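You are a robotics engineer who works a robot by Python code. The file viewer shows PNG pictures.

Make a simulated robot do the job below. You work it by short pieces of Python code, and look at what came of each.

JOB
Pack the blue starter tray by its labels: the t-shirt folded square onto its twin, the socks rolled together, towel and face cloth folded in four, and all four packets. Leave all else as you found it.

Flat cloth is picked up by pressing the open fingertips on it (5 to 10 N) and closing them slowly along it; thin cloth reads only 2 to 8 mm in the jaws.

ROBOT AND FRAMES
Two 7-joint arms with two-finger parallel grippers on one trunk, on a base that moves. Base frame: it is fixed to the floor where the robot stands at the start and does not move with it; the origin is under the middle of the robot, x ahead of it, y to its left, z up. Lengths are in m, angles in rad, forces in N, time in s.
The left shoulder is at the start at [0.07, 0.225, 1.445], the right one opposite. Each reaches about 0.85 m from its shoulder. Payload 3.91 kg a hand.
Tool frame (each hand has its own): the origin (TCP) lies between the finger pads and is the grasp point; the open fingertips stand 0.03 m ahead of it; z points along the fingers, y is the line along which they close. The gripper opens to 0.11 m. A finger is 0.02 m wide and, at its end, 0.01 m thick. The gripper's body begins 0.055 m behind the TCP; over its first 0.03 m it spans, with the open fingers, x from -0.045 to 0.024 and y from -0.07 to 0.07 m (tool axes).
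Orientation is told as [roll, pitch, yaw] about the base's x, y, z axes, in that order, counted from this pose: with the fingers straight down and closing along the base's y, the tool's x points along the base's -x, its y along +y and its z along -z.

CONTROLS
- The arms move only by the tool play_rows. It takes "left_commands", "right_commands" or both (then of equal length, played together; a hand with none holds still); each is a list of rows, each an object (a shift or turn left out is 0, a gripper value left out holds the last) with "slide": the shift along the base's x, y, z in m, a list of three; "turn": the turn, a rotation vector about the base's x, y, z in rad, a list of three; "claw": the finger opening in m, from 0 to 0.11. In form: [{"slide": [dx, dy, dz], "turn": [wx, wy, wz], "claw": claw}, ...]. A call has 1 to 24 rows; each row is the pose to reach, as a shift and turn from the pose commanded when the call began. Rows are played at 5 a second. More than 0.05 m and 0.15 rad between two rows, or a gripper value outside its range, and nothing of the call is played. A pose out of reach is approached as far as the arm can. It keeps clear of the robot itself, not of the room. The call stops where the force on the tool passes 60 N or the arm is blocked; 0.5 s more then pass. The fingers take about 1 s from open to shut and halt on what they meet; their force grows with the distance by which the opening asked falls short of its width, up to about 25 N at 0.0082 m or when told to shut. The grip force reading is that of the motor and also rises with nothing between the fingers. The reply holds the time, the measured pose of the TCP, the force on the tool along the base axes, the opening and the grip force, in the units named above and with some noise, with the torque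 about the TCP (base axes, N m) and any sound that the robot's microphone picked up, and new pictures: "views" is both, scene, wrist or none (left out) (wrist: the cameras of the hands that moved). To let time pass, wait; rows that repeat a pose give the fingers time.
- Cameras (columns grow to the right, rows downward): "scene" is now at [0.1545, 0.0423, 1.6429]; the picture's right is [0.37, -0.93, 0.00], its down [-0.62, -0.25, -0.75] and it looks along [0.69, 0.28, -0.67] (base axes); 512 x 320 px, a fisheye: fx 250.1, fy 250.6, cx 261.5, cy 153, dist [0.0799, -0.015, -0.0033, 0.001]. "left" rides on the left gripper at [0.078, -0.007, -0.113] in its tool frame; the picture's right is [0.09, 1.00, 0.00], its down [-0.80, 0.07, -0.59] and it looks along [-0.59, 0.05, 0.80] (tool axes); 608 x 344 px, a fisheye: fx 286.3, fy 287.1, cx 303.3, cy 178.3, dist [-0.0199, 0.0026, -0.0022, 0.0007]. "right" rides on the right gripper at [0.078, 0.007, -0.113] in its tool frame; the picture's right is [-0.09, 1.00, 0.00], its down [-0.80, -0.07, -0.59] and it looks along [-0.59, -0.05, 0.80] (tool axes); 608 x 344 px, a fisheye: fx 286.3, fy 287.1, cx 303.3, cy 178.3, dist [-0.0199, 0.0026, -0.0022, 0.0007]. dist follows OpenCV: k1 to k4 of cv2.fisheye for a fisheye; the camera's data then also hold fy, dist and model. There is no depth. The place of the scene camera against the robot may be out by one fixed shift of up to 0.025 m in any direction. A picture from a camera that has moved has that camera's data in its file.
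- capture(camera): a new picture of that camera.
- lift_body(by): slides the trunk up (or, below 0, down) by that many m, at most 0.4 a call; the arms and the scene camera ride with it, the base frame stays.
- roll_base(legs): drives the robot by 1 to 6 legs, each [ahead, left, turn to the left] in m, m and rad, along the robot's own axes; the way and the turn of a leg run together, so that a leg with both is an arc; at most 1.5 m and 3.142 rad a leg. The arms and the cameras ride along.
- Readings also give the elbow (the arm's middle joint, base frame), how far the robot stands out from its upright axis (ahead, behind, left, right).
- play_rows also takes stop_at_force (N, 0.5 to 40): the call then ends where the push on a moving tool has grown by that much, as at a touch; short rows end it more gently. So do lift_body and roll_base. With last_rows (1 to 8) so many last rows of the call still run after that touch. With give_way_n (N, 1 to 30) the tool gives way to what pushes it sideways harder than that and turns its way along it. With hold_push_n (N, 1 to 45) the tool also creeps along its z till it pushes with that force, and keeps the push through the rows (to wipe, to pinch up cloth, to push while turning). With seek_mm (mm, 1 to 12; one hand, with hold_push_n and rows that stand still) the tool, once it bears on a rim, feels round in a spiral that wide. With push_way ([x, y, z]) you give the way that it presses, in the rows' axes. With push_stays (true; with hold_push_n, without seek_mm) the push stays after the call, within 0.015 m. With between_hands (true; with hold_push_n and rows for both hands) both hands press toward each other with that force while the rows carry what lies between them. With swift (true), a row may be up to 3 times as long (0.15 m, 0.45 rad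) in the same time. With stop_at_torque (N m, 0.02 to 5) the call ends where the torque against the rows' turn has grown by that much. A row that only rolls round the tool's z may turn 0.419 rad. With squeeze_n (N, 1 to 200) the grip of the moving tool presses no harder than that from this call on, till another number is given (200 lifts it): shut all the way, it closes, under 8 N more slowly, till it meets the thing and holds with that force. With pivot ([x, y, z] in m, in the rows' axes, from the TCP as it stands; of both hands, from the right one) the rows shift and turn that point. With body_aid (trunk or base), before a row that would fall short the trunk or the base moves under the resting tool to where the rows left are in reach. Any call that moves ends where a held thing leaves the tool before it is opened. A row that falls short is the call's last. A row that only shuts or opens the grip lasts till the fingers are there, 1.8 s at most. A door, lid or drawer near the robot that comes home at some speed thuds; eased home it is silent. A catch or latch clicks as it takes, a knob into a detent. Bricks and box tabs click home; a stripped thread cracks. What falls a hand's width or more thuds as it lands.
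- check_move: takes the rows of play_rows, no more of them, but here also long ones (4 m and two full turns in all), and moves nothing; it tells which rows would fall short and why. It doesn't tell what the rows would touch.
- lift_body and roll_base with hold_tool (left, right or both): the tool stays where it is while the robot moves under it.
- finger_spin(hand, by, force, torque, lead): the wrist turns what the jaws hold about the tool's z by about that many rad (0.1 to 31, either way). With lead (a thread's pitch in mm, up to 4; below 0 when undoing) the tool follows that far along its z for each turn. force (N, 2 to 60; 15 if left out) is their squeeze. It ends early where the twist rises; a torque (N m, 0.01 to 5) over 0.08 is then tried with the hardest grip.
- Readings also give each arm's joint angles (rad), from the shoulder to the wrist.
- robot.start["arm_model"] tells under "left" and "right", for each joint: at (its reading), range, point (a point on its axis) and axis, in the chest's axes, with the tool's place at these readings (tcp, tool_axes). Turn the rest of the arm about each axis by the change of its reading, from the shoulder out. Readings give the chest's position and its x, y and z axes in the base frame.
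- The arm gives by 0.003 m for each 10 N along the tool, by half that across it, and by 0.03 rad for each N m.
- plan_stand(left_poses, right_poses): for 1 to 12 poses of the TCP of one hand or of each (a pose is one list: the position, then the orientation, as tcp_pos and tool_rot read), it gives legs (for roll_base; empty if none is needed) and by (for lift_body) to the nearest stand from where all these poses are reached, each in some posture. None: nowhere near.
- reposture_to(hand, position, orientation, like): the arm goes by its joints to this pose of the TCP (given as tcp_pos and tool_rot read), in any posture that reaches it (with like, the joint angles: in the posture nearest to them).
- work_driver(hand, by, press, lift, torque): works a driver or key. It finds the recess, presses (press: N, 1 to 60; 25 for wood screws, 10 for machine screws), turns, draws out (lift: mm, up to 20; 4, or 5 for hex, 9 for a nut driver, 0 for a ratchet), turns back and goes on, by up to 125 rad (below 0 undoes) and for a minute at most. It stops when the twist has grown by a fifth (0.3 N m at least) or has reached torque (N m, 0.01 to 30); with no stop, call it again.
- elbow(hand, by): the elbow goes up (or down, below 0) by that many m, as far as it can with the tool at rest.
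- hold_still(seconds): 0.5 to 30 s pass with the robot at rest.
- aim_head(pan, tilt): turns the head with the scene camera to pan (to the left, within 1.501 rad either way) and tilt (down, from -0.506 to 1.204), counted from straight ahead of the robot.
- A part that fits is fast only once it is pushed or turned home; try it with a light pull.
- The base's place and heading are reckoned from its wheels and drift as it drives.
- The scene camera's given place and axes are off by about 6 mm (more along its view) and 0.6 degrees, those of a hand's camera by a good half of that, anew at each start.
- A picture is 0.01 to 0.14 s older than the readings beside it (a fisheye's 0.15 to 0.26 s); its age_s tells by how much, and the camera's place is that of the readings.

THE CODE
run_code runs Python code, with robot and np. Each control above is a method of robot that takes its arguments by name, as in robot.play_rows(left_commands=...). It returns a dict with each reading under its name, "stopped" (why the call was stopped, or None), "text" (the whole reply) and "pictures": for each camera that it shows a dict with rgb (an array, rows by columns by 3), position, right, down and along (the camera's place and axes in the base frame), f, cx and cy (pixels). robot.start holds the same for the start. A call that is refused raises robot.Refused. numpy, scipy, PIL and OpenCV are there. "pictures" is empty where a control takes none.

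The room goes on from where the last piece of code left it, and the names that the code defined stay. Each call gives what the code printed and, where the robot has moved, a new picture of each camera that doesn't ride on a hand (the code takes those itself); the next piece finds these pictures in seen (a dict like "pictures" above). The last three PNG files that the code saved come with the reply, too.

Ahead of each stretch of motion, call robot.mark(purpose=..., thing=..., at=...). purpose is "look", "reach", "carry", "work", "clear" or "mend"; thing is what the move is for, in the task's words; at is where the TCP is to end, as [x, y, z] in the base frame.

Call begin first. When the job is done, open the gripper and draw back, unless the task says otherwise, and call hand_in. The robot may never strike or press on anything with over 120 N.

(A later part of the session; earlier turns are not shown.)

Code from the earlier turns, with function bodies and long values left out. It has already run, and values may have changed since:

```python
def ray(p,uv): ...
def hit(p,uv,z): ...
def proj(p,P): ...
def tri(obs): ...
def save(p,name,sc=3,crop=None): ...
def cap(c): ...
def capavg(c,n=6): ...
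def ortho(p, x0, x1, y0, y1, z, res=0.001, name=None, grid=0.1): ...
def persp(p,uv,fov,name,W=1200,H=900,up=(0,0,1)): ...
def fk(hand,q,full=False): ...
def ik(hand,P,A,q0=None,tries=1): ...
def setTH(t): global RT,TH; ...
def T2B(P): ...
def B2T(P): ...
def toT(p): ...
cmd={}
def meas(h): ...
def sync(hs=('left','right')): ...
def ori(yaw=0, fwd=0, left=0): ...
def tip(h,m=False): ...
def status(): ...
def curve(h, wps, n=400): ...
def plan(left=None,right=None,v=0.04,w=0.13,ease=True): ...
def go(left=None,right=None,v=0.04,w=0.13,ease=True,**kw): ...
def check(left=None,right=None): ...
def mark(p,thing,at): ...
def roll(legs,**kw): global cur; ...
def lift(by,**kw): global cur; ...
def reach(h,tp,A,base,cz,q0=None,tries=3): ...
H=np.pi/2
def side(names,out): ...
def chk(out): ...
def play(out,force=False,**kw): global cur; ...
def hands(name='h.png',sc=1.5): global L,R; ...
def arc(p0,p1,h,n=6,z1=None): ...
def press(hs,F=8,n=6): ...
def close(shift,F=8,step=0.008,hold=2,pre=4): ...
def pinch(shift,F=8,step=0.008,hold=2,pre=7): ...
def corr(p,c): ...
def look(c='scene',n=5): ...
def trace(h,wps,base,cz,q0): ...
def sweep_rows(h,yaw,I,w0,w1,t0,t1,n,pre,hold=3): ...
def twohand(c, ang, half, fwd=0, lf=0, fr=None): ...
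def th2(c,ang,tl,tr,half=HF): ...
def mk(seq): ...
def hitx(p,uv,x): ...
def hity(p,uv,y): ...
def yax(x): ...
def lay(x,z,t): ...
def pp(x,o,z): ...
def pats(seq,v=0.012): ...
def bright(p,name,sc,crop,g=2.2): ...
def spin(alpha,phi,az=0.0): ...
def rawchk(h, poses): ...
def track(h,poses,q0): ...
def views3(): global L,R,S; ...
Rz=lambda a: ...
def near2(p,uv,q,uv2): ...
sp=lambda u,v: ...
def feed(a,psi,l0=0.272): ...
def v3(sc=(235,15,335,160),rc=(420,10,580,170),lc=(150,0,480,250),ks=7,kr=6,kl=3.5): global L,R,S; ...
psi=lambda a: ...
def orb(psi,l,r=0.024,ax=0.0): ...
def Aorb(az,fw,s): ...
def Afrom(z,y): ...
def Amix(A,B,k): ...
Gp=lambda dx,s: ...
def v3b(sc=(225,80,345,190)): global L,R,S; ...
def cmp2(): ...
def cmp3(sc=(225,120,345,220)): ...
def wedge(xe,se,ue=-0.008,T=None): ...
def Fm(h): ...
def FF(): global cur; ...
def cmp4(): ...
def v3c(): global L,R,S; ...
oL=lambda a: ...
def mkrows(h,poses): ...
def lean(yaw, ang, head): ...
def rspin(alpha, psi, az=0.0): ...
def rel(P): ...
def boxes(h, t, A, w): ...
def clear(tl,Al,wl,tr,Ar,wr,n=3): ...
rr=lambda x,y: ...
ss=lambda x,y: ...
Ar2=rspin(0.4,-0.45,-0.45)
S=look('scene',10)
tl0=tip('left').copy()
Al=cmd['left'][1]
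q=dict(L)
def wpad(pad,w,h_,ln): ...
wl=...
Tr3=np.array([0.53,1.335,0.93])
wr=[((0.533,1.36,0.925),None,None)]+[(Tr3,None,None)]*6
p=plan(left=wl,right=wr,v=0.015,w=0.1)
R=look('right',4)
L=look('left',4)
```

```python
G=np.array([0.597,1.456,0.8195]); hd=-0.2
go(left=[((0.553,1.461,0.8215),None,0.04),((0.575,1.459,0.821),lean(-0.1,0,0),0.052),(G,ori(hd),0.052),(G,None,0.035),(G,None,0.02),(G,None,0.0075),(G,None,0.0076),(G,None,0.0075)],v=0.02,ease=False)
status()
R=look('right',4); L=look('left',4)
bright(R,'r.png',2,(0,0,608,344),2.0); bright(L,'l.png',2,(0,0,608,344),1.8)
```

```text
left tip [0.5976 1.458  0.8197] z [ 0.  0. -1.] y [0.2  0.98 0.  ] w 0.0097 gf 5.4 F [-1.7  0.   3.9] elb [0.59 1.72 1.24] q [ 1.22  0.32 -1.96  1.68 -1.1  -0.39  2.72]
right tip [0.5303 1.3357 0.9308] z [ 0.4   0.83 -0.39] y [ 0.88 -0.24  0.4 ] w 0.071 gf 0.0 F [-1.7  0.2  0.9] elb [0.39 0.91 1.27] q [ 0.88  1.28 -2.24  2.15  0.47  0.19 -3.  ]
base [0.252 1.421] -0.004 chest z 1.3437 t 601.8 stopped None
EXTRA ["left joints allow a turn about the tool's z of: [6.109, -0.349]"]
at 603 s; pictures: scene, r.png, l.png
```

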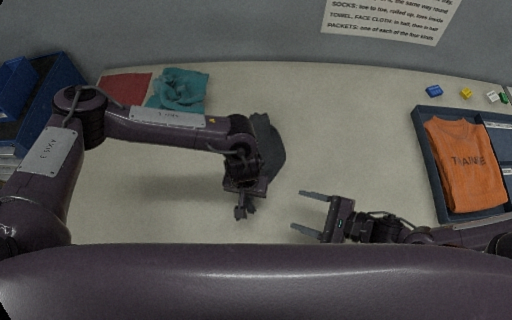

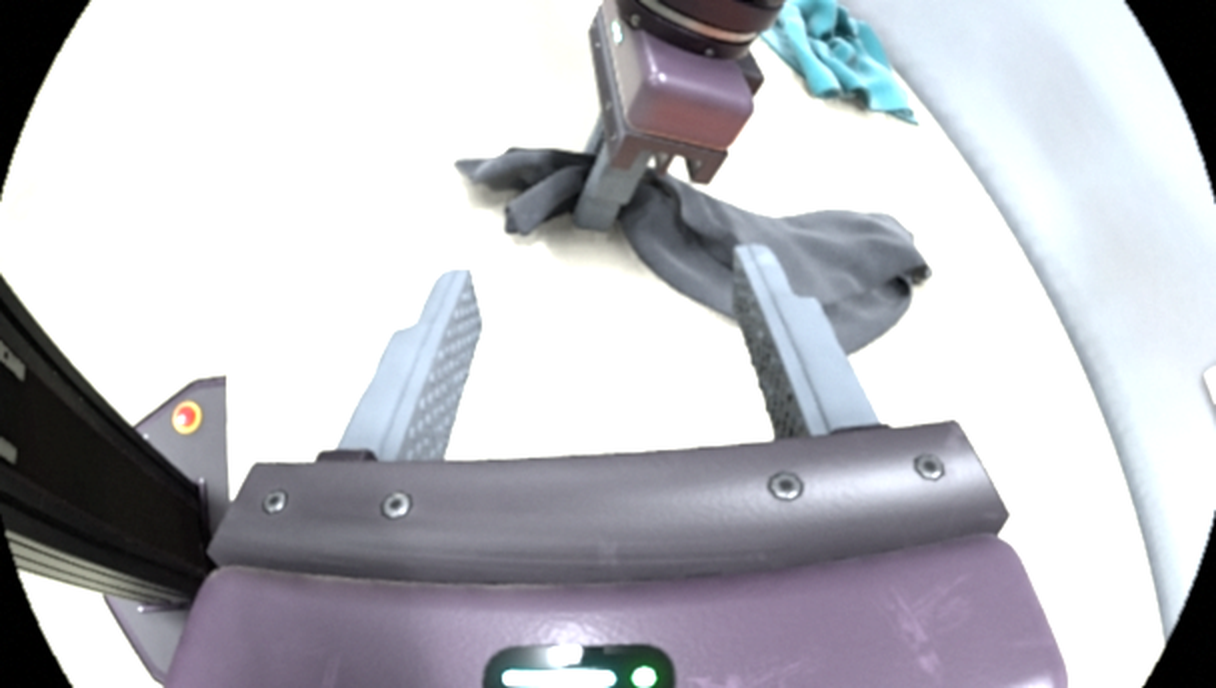

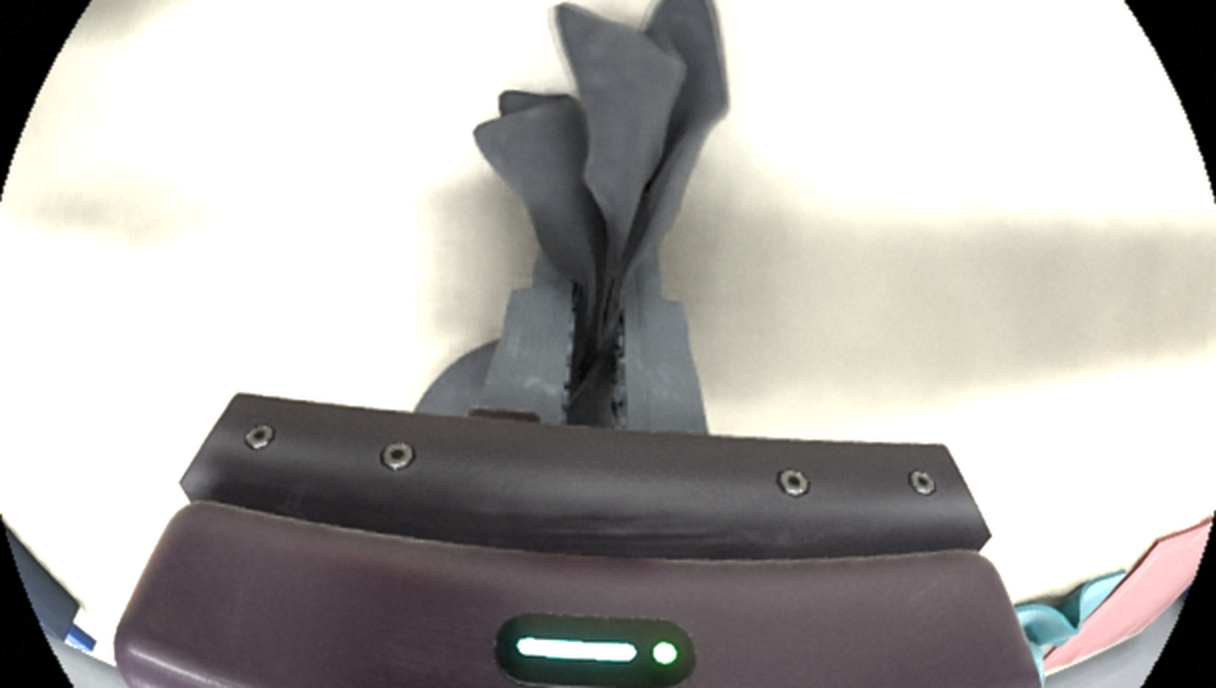

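```python
hd1=-0.2
for pit in (0.8,0.75,0.7,0.65):
    E=np.array([0.605,1.47,0.893]); Al=lean(hd1,-pit,hd1)
    az=-0.52; al=0.1; ps0=-0.6
    A_=rspin(al,ps0,az); Cc=E+Al@np.array([0.043,0.0,-0.016]); T=Cc+0.022*A_[:,2]
    Tp=T+0.045*A_[:,0]-0.06*A_[:,2]
    p=plan(left=[(G+[0,0.003,0.025],lean(hd,-0.15,hd),0.007),(E,Al,None)],right=[((0.535,1.37,0.95),rspin(0.25,-0.52,-0.48),None),(Tp,A_,0.07)],v=0.025); t=chk(p); print(pit,t)
    if 'every row' in t: break
print(clear(E,Al,0.009,Tp,A_,0.07),clear(E,Al,0.009,T,A_,0.05))
mark('work','socks',E)
play(p)
status()
R=look('right',4); L=look('left',4); S=look('scene',10)
bright(R,'r.png',2,(0,0,608,344),2.0); bright(L,'l.png',2,(0,0,608,344),1.8); bright(S,'s.png',8,(190,110,340,240),2.4)
```

```text
0.8 right hand would fall short: row 6, 7, 8 (row 6: joint 3, 7 at its end (1 is at the shoulder); short by 0.016 m and 0.035 rad; the last pose is in reach with the trunk moved by 0.05 m; with body_aid the robot looks for a place from which the rows are in reach)
0.75 right hand would fall short: row 6, 7, 8 (row 6: joint 3, 7 at its end (1 is at the shoulder); short by 0.017 m and 0.035 rad; the last pose is in reach with the trunk moved by 0.05 m; with body_aid the robot looks for a place from which the rows are in reach)
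0.7 right hand would fall short: row 5, 6, 7 (row 5: joint 3, 7 at its end (1 is at the shoulder); short by 0.02 m and 0.035 rad; the last pose is in reach with the trunk moved by 0.05 m; with body_aid the robot looks for a place from which the rows are in reach)
0.65 right hand would fall short: row 5, 6, 7 (row 5: joint 3, 7 at its end (1 is at the shoulder); short by 0.021 m and 0.035 rad; the last pose is in reach with the trunk moved by 0.05 m; with body_aid the robot looks for a place from which the rows are in reach)
[(0.053, 'Lbody', 'Rf1'), (0.062, 'Lf2', 'Rf1'), (0.063, 'Lcam', 'Rf1')] [(0.004, 'Lf1', 'Rf1'), (0.009, 'Lf2', 'Rf1'), (0.018, 'Lbody', 'Rbody')]
Traceback (most recent call last):
  File "code186", line 12, in <module>
    play(p)
    ~~~~^^^
  File "code15", line 14, in play
    if 'every row is in reach' not in t: raise RuntimeError(t)
                                         ^^^^^^^^^^^^^^^^^^^^^
RuntimeError: right hand would fall short: row 5, 6, 7 (row 5: joint 3, 7 at its end (1 is at the shoulder); short by 0.021 m and 0.035 rad; the last pose is in reach with the trunk moved by 0.05 m; with body_aid the robot looks for a place from which the rows are in reach)
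at 603 s; pictures: scene
```

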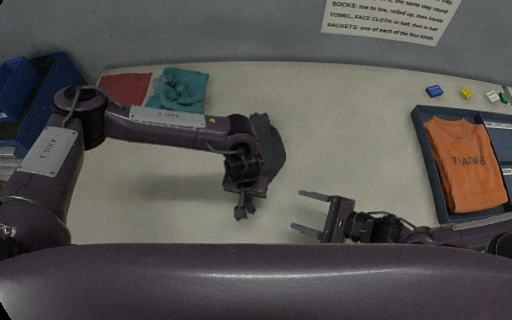

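```python
pit=0.8
E=np.array([0.605,1.47,0.893]); Al=lean(hd1,-pit,hd1)
az=-0.52; al=0.1; ps0=-0.56
A_=rspin(al,ps0,az); Cc=E+Al@np.array([0.043,0.0,-0.016]); T=Cc+0.022*A_[:,2]
Tp=T+0.04*A_[:,0]-0.06*A_[:,2]
p=plan(left=[(G+[0,0.003,0.025],lean(hd,-0.15,hd),0.007),(E,Al,None)],right=[((0.535,1.37,0.95),rspin(0.25,-0.4,-0.48),None),(Tp,rspin(al,-0.42,az),0.07)],v=0.025); t=chk(p); print(pit,t)
play(p)
status()
R=look('right',4); L=look('left',4); S=look('scene',10)
bright(R,'r.png',2,(0,0,608,344),2.0); bright(L,'l.png',2,(0,0,608,344),1.8); bright(S,'s.png',8,(190,110,340,240),2.4)
```

```text
0.8 every row is in reach
left tip [0.6044 1.4717 0.8926] z [-0.7   0.14 -0.7 ] y [ 0.2   0.98 -0.  ] w 0.0097 gf 4.7 F [-0.6 -0.5 -2. ] elb [0.61 1.57 1.28] q [ 1.4  -0.22 -2.41  0.85 -1.46  0.99  2.22]
right tip [0.552  1.4551 0.9733] z [ 0.49  0.86 -0.1 ] y [ 0.81 -0.42  0.41] w 0.071 gf 0.1 F [-1.1 -1.7  0.7] elb [0.44 0.98 1.18] q [ 0.67  0.88 -2.11  2.04  0.8   0.13 -3.  ]
base [0.252 1.421] -0.004 chest z 1.3431 t 606.0 stopped None
EXTRA ["left joints allow a turn about the tool's z of: [5.411, -0.698]", "right joints allow a turn about the tool's z of: [6.283, 0.0]"]
at 608 s; pictures: scene, r.png, l.png, s.png
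```

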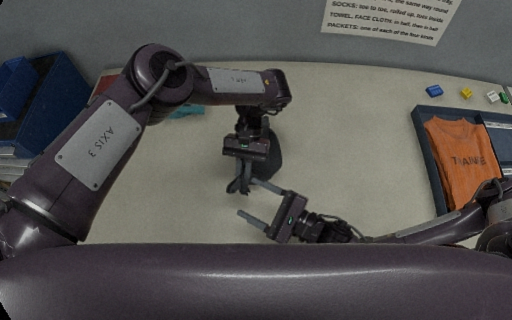

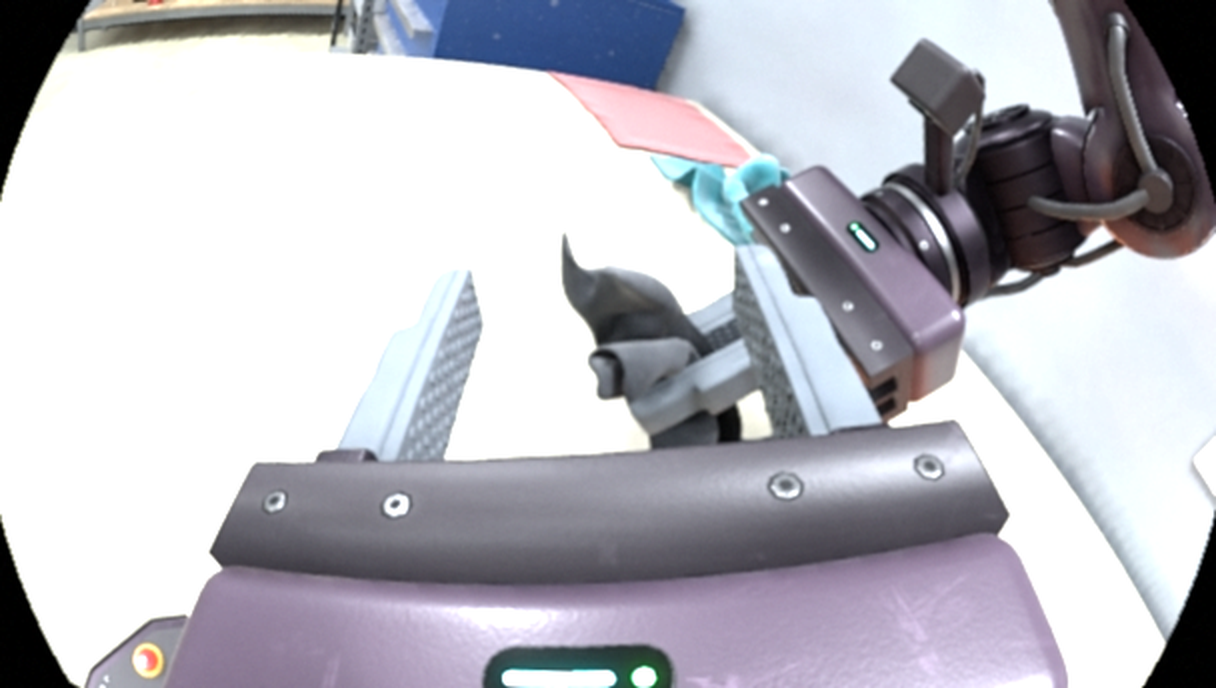

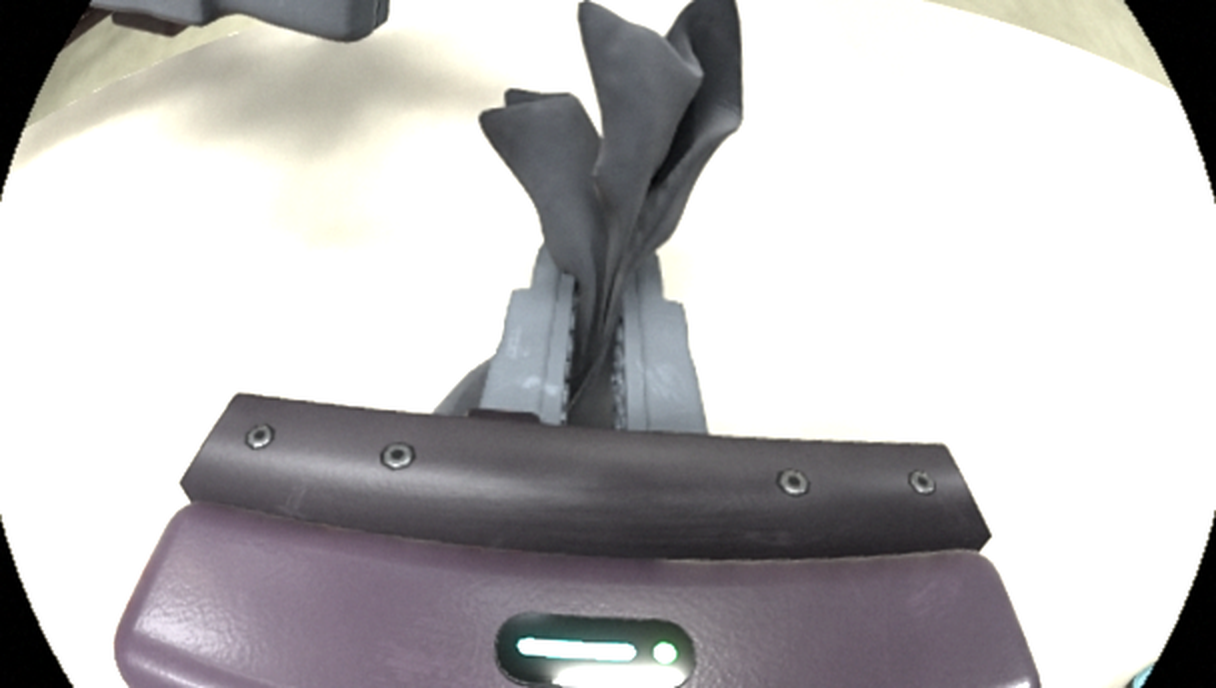

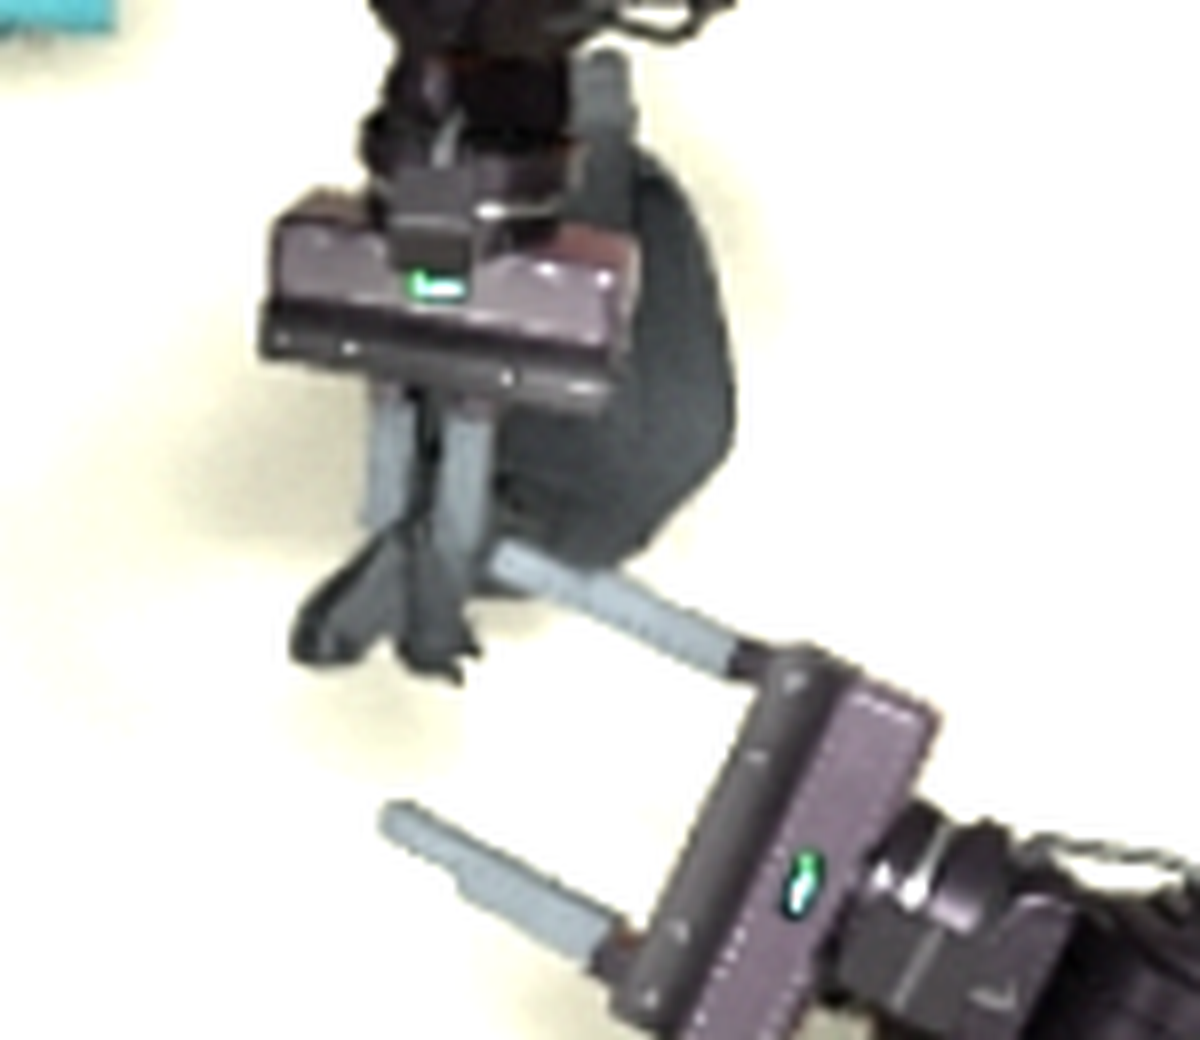

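```python
Al=cmd['left'][1]; tl=tip('left')
Cc=tl+Al@np.array([0.044,0.0,-0.015]); T=Cc+0.024*A_[:,2]
wr=[(T+0.028*A_[:,0]-0.015*A_[:,2],rspin(al,-0.5,az),0.066),(T+0.012*A_[:,0],A_,0.058),(T,A_,0.046)]
for w_ in wr: print(clear(tl,Al,0.009,w_[0],w_[1],w_[2],2))
p=plan(right=wr,v=0.02); print(chk(p))
mark('reach','socks',T)
play(p)
status()
R=look('right',4); L=look('left',4); S=look('scene',10)
bright(R,'r.png',2,(0,0,608,344),2.0); bright(L,'l.png',2,(0,0,608,344),1.8); bright(S,'s.png',8,(190,110,340,240),2.4)
```

```text
[(0.033, 'Lbody', 'Rbody'), (0.034, 'Lbody', 'Rf1')]
[(0.019, 'Lf1', 'Rf1'), (0.02, 'Lbody', 'Rbody')]
[(0.009, 'Lf1', 'Rf1'), (0.014, 'Lf2', 'Rf1')]
every row is in reach
left tip [0.6044 1.4713 0.8925] z [-0.7   0.14 -0.7 ] y [0.2  0.98 0.  ] w 0.0097 gf 5.2 F [-0.6 -1.  -2. ] elb [0.61 1.57 1.28] q [ 1.4  -0.22 -2.41  0.86 -1.46  0.99  2.23]
right tip [0.5981 1.4952 0.9336] z [ 0.5   0.86 -0.1 ] y [ 0.76 -0.38  0.53] w 0.046 gf 0.2 F [-3.3  0.8  1.2] elb [0.47 1.02 1.15] q [ 0.68  0.67 -2.05  1.79  0.79  0.09 -3.  ]
base [0.252 1.421] -0.004 chest z 1.3428 t 610.0 stopped None
EXTRA ["right joints allow a turn about the tool's z of: [6.283, -0.175]"]
at 612 s; pictures: scene, r.png, l.png, s.png
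```

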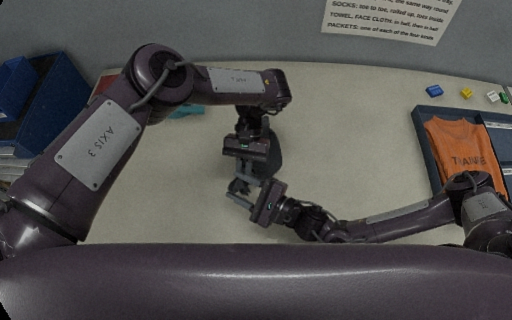

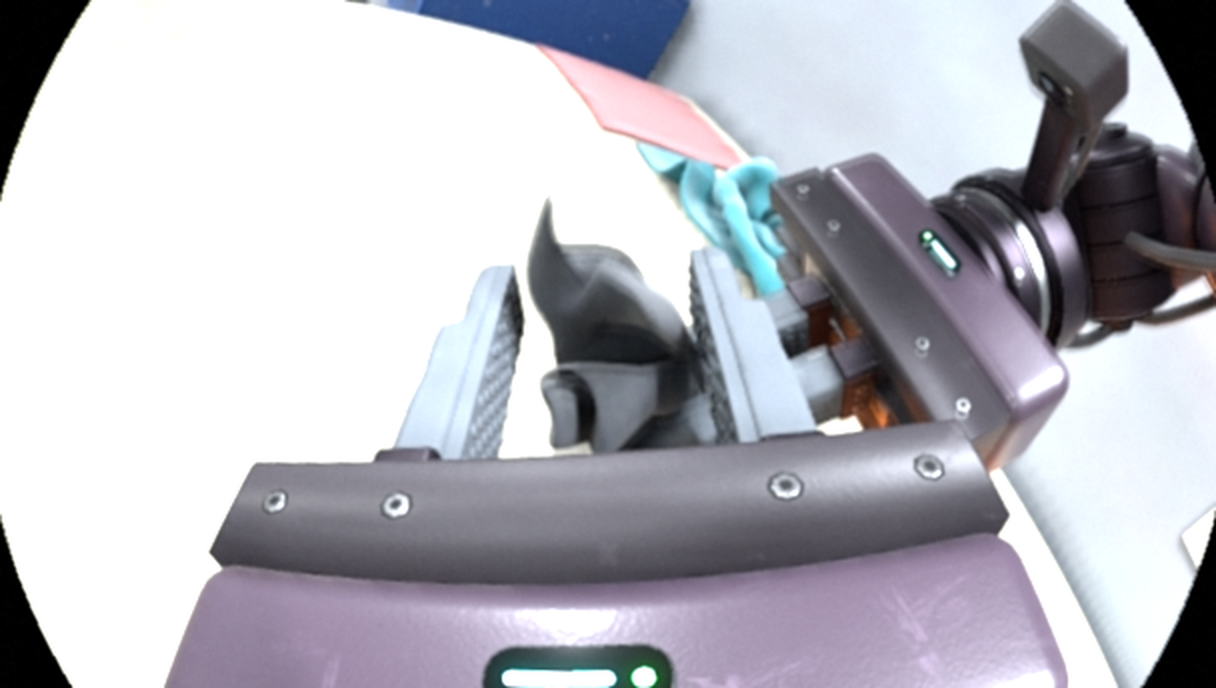

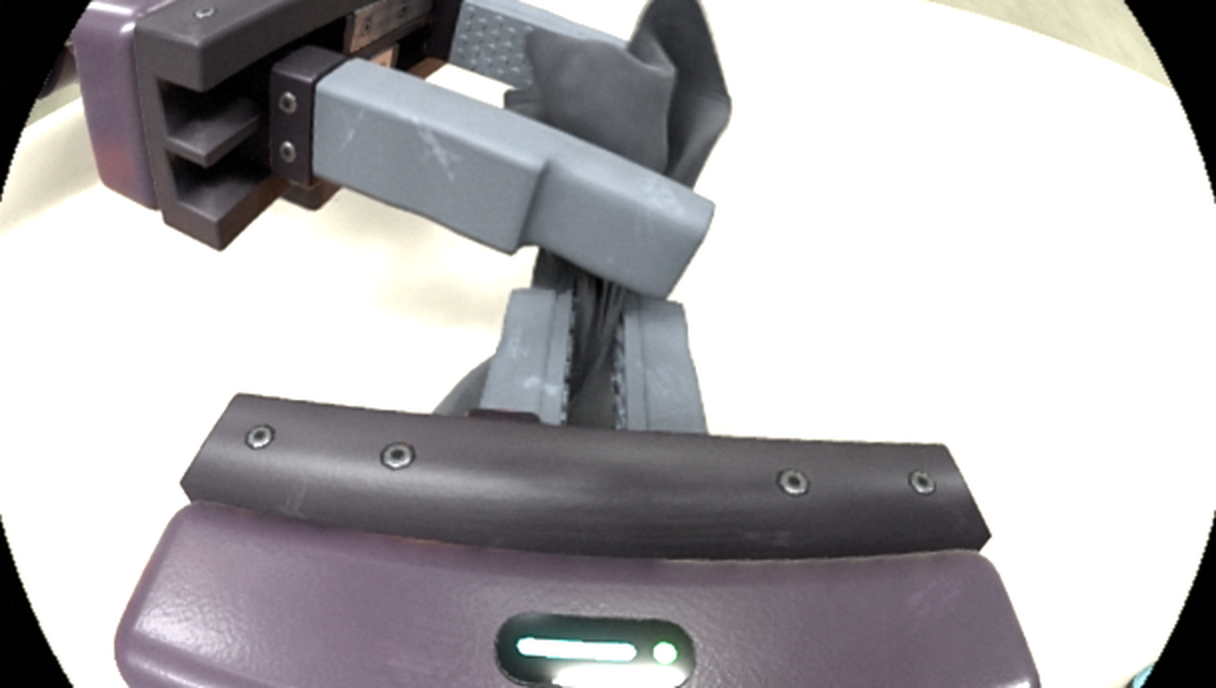

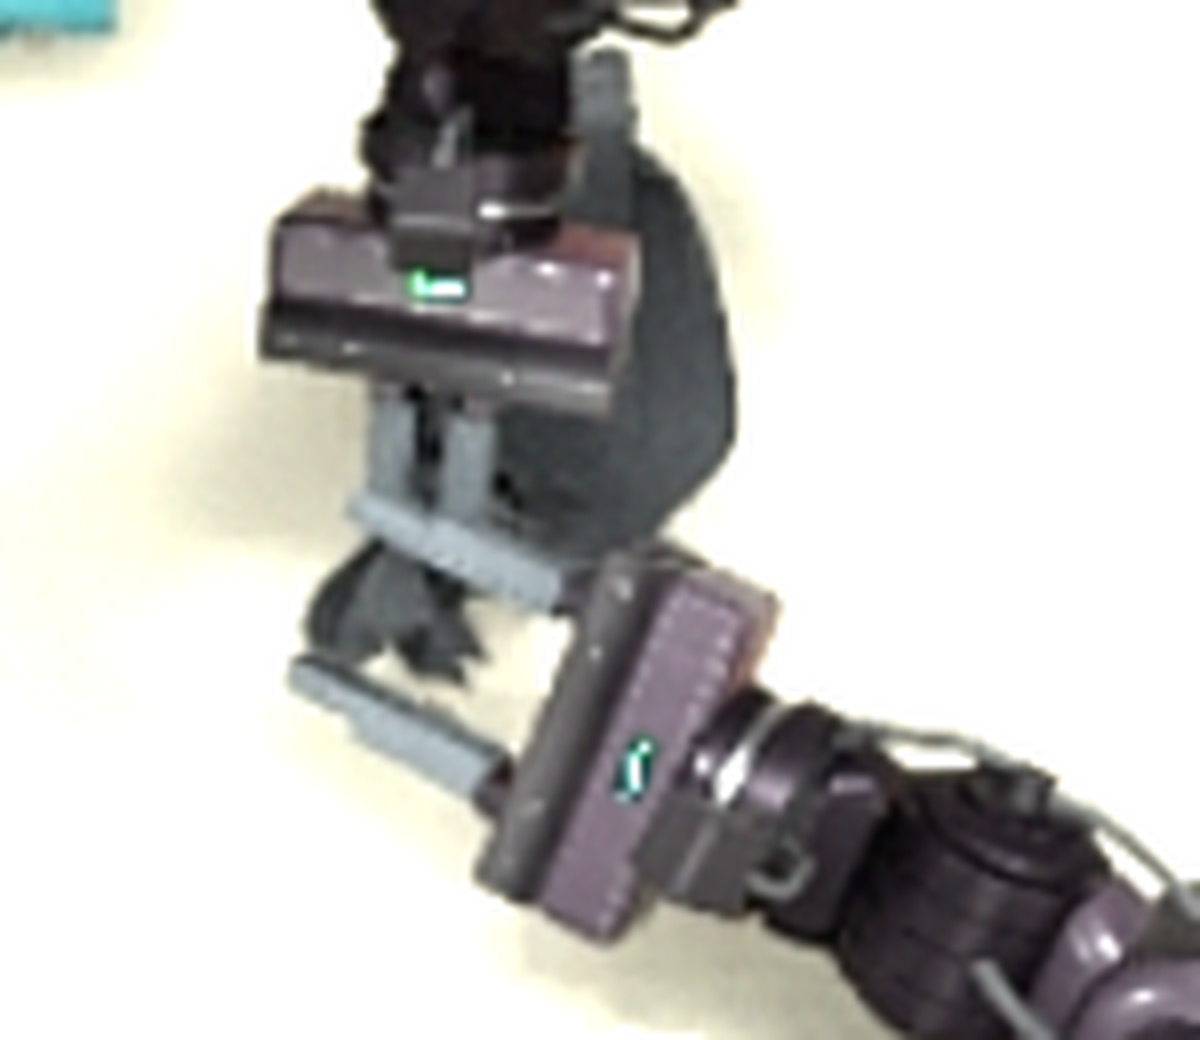

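```python
T2=T-0.004*A_[:,0]+0.007*A_[:,2]
print(clear(tl,Al,0.009,T2,A_,0.02),clear(tl,Al,0.04,T2,A_,0.008))
mark('work','socks',T2)
go(right=[((T+T2)/2,None,0.03),(T2,None,0.014),(T2,None,0.0),(T2,None,1e-5),(T2,None,0.0)],v=0.01,ease=False)
status()
R=look('right',4); L=look('left',4)
bright(R,'r.png',2,(0,0,608,344),2.0); bright(L,'l.png',2,(0,0,608,344),1.8)
```

```text
[(0.006, 'Lf1', 'Rf1'), (0.011, 'Lf2', 'Rf1'), (0.017, 'Lbody', 'Rbody')] [(0.007, 'Lf1', 'Rf1'), (0.013, 'Lf1', 'Rf2'), (0.015, 'Lf2', 'Rf1')]
left tip [0.6043 1.4714 0.8923] z [-0.7   0.14 -0.7 ] y [ 0.2   0.98 -0.  ] w 0.0097 gf 5.2 F [-0.5 -0.4 -2.5] elb [0.61 1.57 1.28] q [ 1.4  -0.22 -2.41  0.86 -1.46  0.99  2.23]
right tip [0.6031 1.4995 0.9295] z [ 0.5   0.86 -0.1 ] y [ 0.76 -0.38  0.53] w 0.0074 gf 2.9 F [-2.  -0.1  2. ] elb [0.47 1.03 1.14] q [ 0.68  0.65 -2.04  1.76  0.78  0.09 -2.99]
base [0.252 1.421] -0.004 chest z 1.3428 t 617.6 stopped None
EXTRA ["right joints allow a turn about the tool's z of: [6.283, -0.175]"]
at 618 s; pictures: scene, r.png, l.png
```

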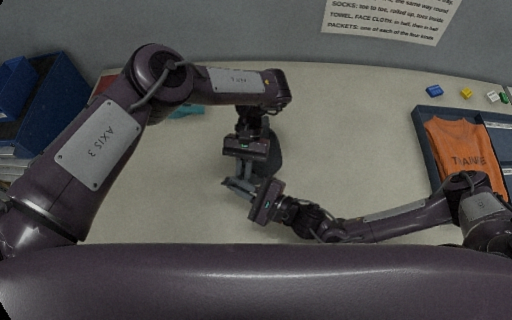

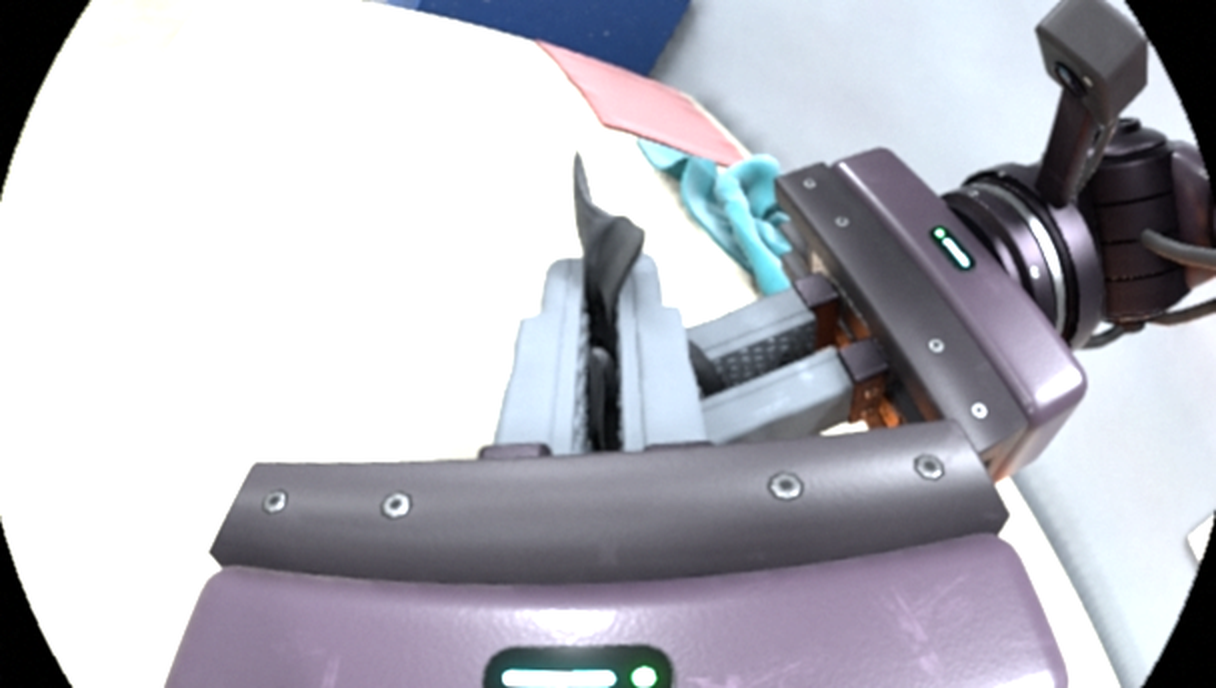

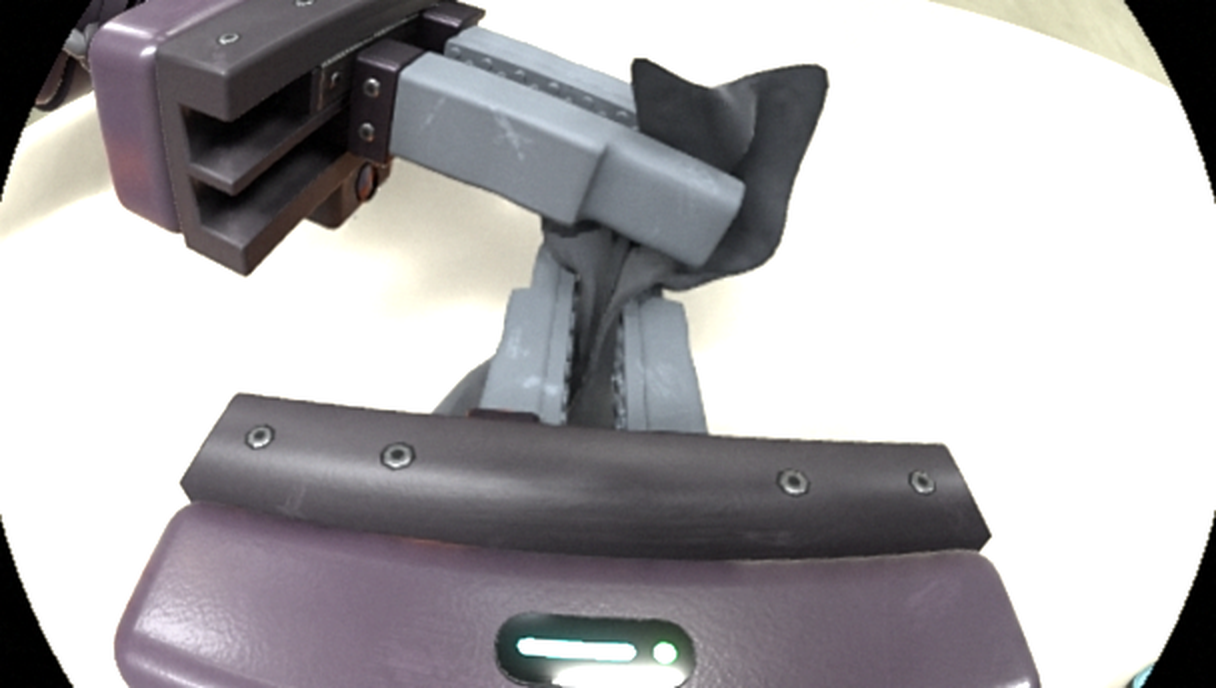

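```python
RECLAW=True
go(right=[(T2+[0,0,0.0005],None,0.0)],squeeze_n=30)
RECLAW=False
status()
tl=tip('left')
go(left=[(tl+Al@[-0.004,0,0],None,0.034)],v=0.01)
status()
R=look('right',4); L=look('left',4)
bright(R,'r.png',2,(0,0,608,344),2.0); bright(L,'l.png',2,(0,0,608,344),1.8)
```

```text
left tip [0.6043 1.4714 0.8923] z [-0.7   0.14 -0.7 ] y [ 0.2   0.98 -0.  ] w 0.0097 gf 4.7 F [-0.6 -0.6 -2.7] elb [0.61 1.57 1.28] q [ 1.4  -0.22 -2.41  0.86 -1.46  0.99  2.23]
right tip [0.6031 1.4995 0.9294] z [ 0.5   0.86 -0.1 ] y [ 0.76 -0.38  0.53] w 0.0074 gf 2.6 F [-2.  -0.1  1.9] elb [0.47 1.03 1.14] q [ 0.68  0.65 -2.04  1.76  0.78  0.09 -2.99]
base [0.252 1.421] -0.004 chest z 1.3428 t 618.1 stopped None
EXTRA ["right joints allow a turn about the tool's z of: [6.283, -0.175]"]
left tip [0.608  1.4714 0.89  ] z [-0.7   0.15 -0.7 ] y [0.2  0.98 0.  ] w 0.0339 gf 0.0 F [-0.5  0.6 -0.7] elb [0.61 1.56 1.29] q [ 1.43 -0.25 -2.51  0.87 -1.37  1.08  2.28]
right tip [0.6032 1.4995 0.9298] z [ 0.5   0.86 -0.1 ] y [ 0.76 -0.38  0.52] w 0.0047 gf 25.1 F [-2.3 -0.8  1.2] elb [0.47 1.03 1.14] q [ 0.68  0.66 -2.04  1.77  0.78  0.09 -2.99]
base [0.252 1.421] -0.004 chest z 1.3424 t 620.1 stopped None
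EXTRA ["left joints allow a turn about the tool's z of: [5.411, -0.698]"]
at 620 s; pictures: scene, r.png, l.png
```

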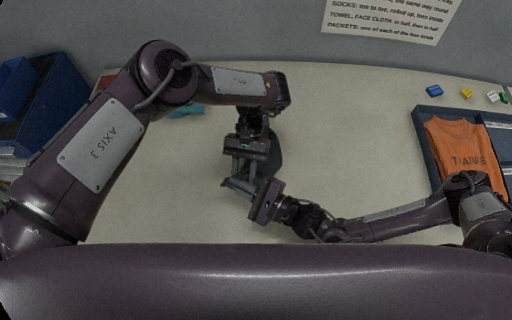

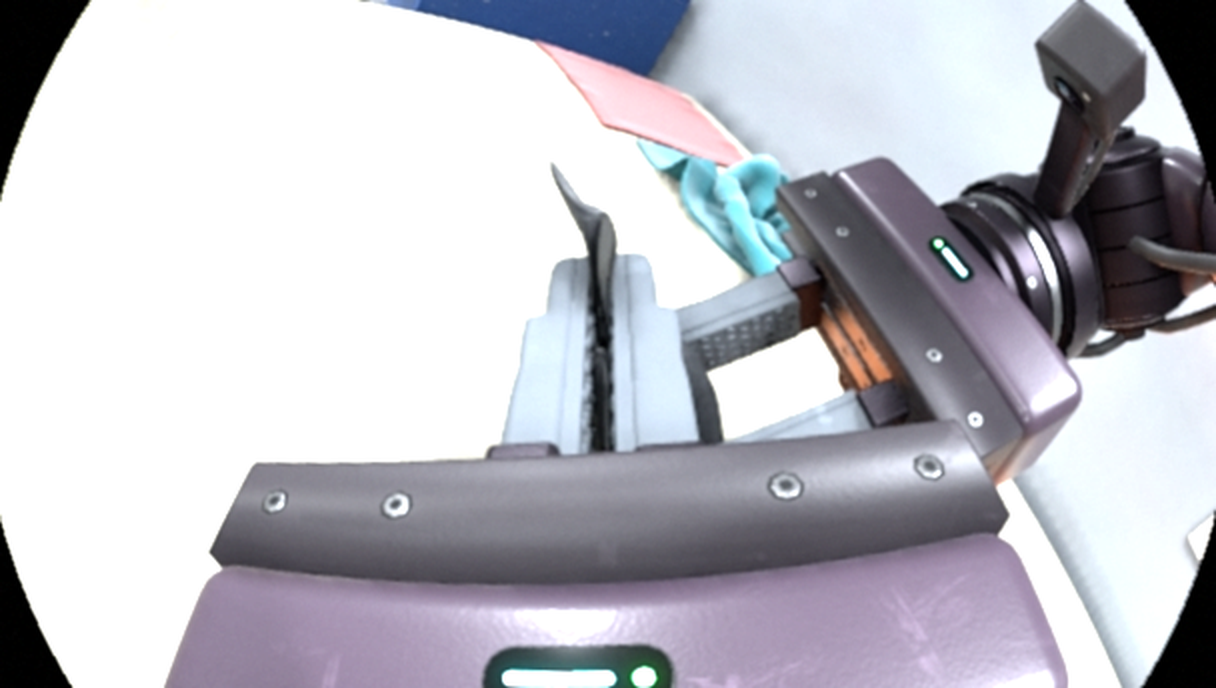

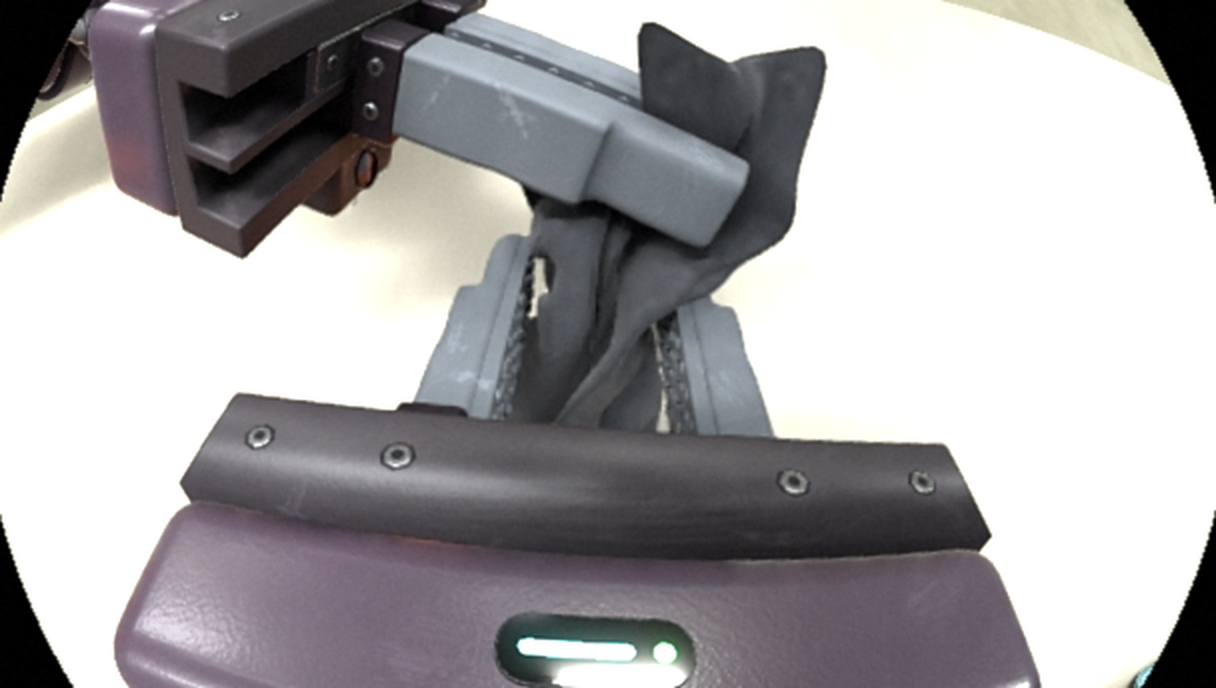

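```python
tl=tip('left'); Al=cmd['left'][1]
wl=[(tl+Al@[-0.01,0,-0.012],None,0.05),(tl+Al@[-0.015,0.005,-0.06],None,0.055),((0.70,1.55,0.99),ori(-0.8,-0.2,-0.2),0.06),((0.68,1.62,0.97),ori(-H,0,-0.55),0.06)]
p=plan(left=wl,v=0.035); print(chk(p))
print(min(clear(P+0.03*A[:,2],A,c,tip('right'),cmd['right'][1],0.005,1)[0] for P,A,c in p['left']))
mark('clear','socks',wl[-1][0])
play(p)
status()
R=look('right',4); L=look('left',4); S=look('scene',10)
bright(R,'r.png',2,(0,0,608,344),2.0); bright(L,'l.png',2,(0,0,608,344),1.8); bright(S,'s.png',8,(170,100,330,240),2.4)
```

```text
left hand would fall short: row 1, 2, 3 (row 1: joint 3, 5 at its end (1 is at the shoulder); short by 0.006 m and 0.0 rad; another posture of the arm reaches the last pose; with body_aid the robot looks for a place from which the rows are in reach)
(0.021, 'Lf1', 'Rf1')
Traceback (most recent call last):
  File "code191", line 7, in <module>
    play(p)
    ~~~~^^^
  File "code15", line 14, in play
    if 'every row is in reach' not in t: raise RuntimeError(t)
                                         ^^^^^^^^^^^^^^^^^^^^^
RuntimeError: left hand would fall short: row 1, 2, 3 (row 1: joint 3, 5 at its end (1 is at the shoulder); short by 0.006 m and 0.0 rad; another posture of the arm reaches the last pose; with body_aid the robot looks for a place from which the rows are in reach)
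at 620 s; pictures: scene
```

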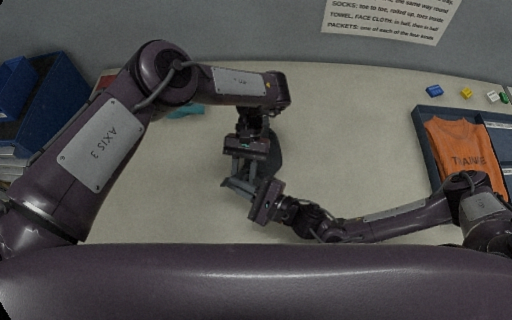

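```python
wl=[((0.625,1.47,0.895),lean(-0.2,-0.66,-0.2),0.052),((0.66,1.47,0.925),lean(-0.25,-0.45,-0.25),0.06),((0.695,1.54,0.98),ori(-0.8,-0.1,-0.2),0.06),((0.68,1.62,0.97),ori(-H,0,-0.55),0.06)]
p=plan(left=wl,v=0.035); print(chk(p))
print(min(clear(P+0.03*A[:,2],A,c,tip('right'),cmd['right'][1],0.005,1)[0] for P,A,c in p['left']))
play(p)
status()
R=look('right',4); L=look('left',4); S=look('scene',10)
bright(R,'r.png',2,(0,0,608,344),2.0); bright(L,'l.png',2,(0,0,608,344),1.8); bright(S,'s.png',8,(170,100,330,240),2.4)
```

```text
every row is in reach
(0.015, 'Lf1', 'Rf1')
left tip [0.6803 1.6226 0.9699] z [-0.   -0.52 -0.85] y [ 1.  0. -0.] w 0.0589 gf 0.1 F [-0.2  1.9  0.2] elb [0.46 1.92 1.35] q [ 1.73  1.18 -2.16  1.9  -0.76  0.33  0.75]
right tip [0.6032 1.5012 0.9296] z [ 0.5   0.86 -0.1 ] y [ 0.76 -0.38  0.52] w 0.0047 gf 25.0 F [-1.9 -0.9  1.2] elb [0.47 1.03 1.14] q [ 0.68  0.65 -2.04  1.76  0.78  0.09 -2.98]
base [0.252 1.421] -0.004 chest z 1.3427 t 624.6 stopped None
EXTRA ["left joints allow a turn about the tool's z of: [3.84, -2.269]"]
at 625 s; pictures: scene, r.png, l.png, s.png
```

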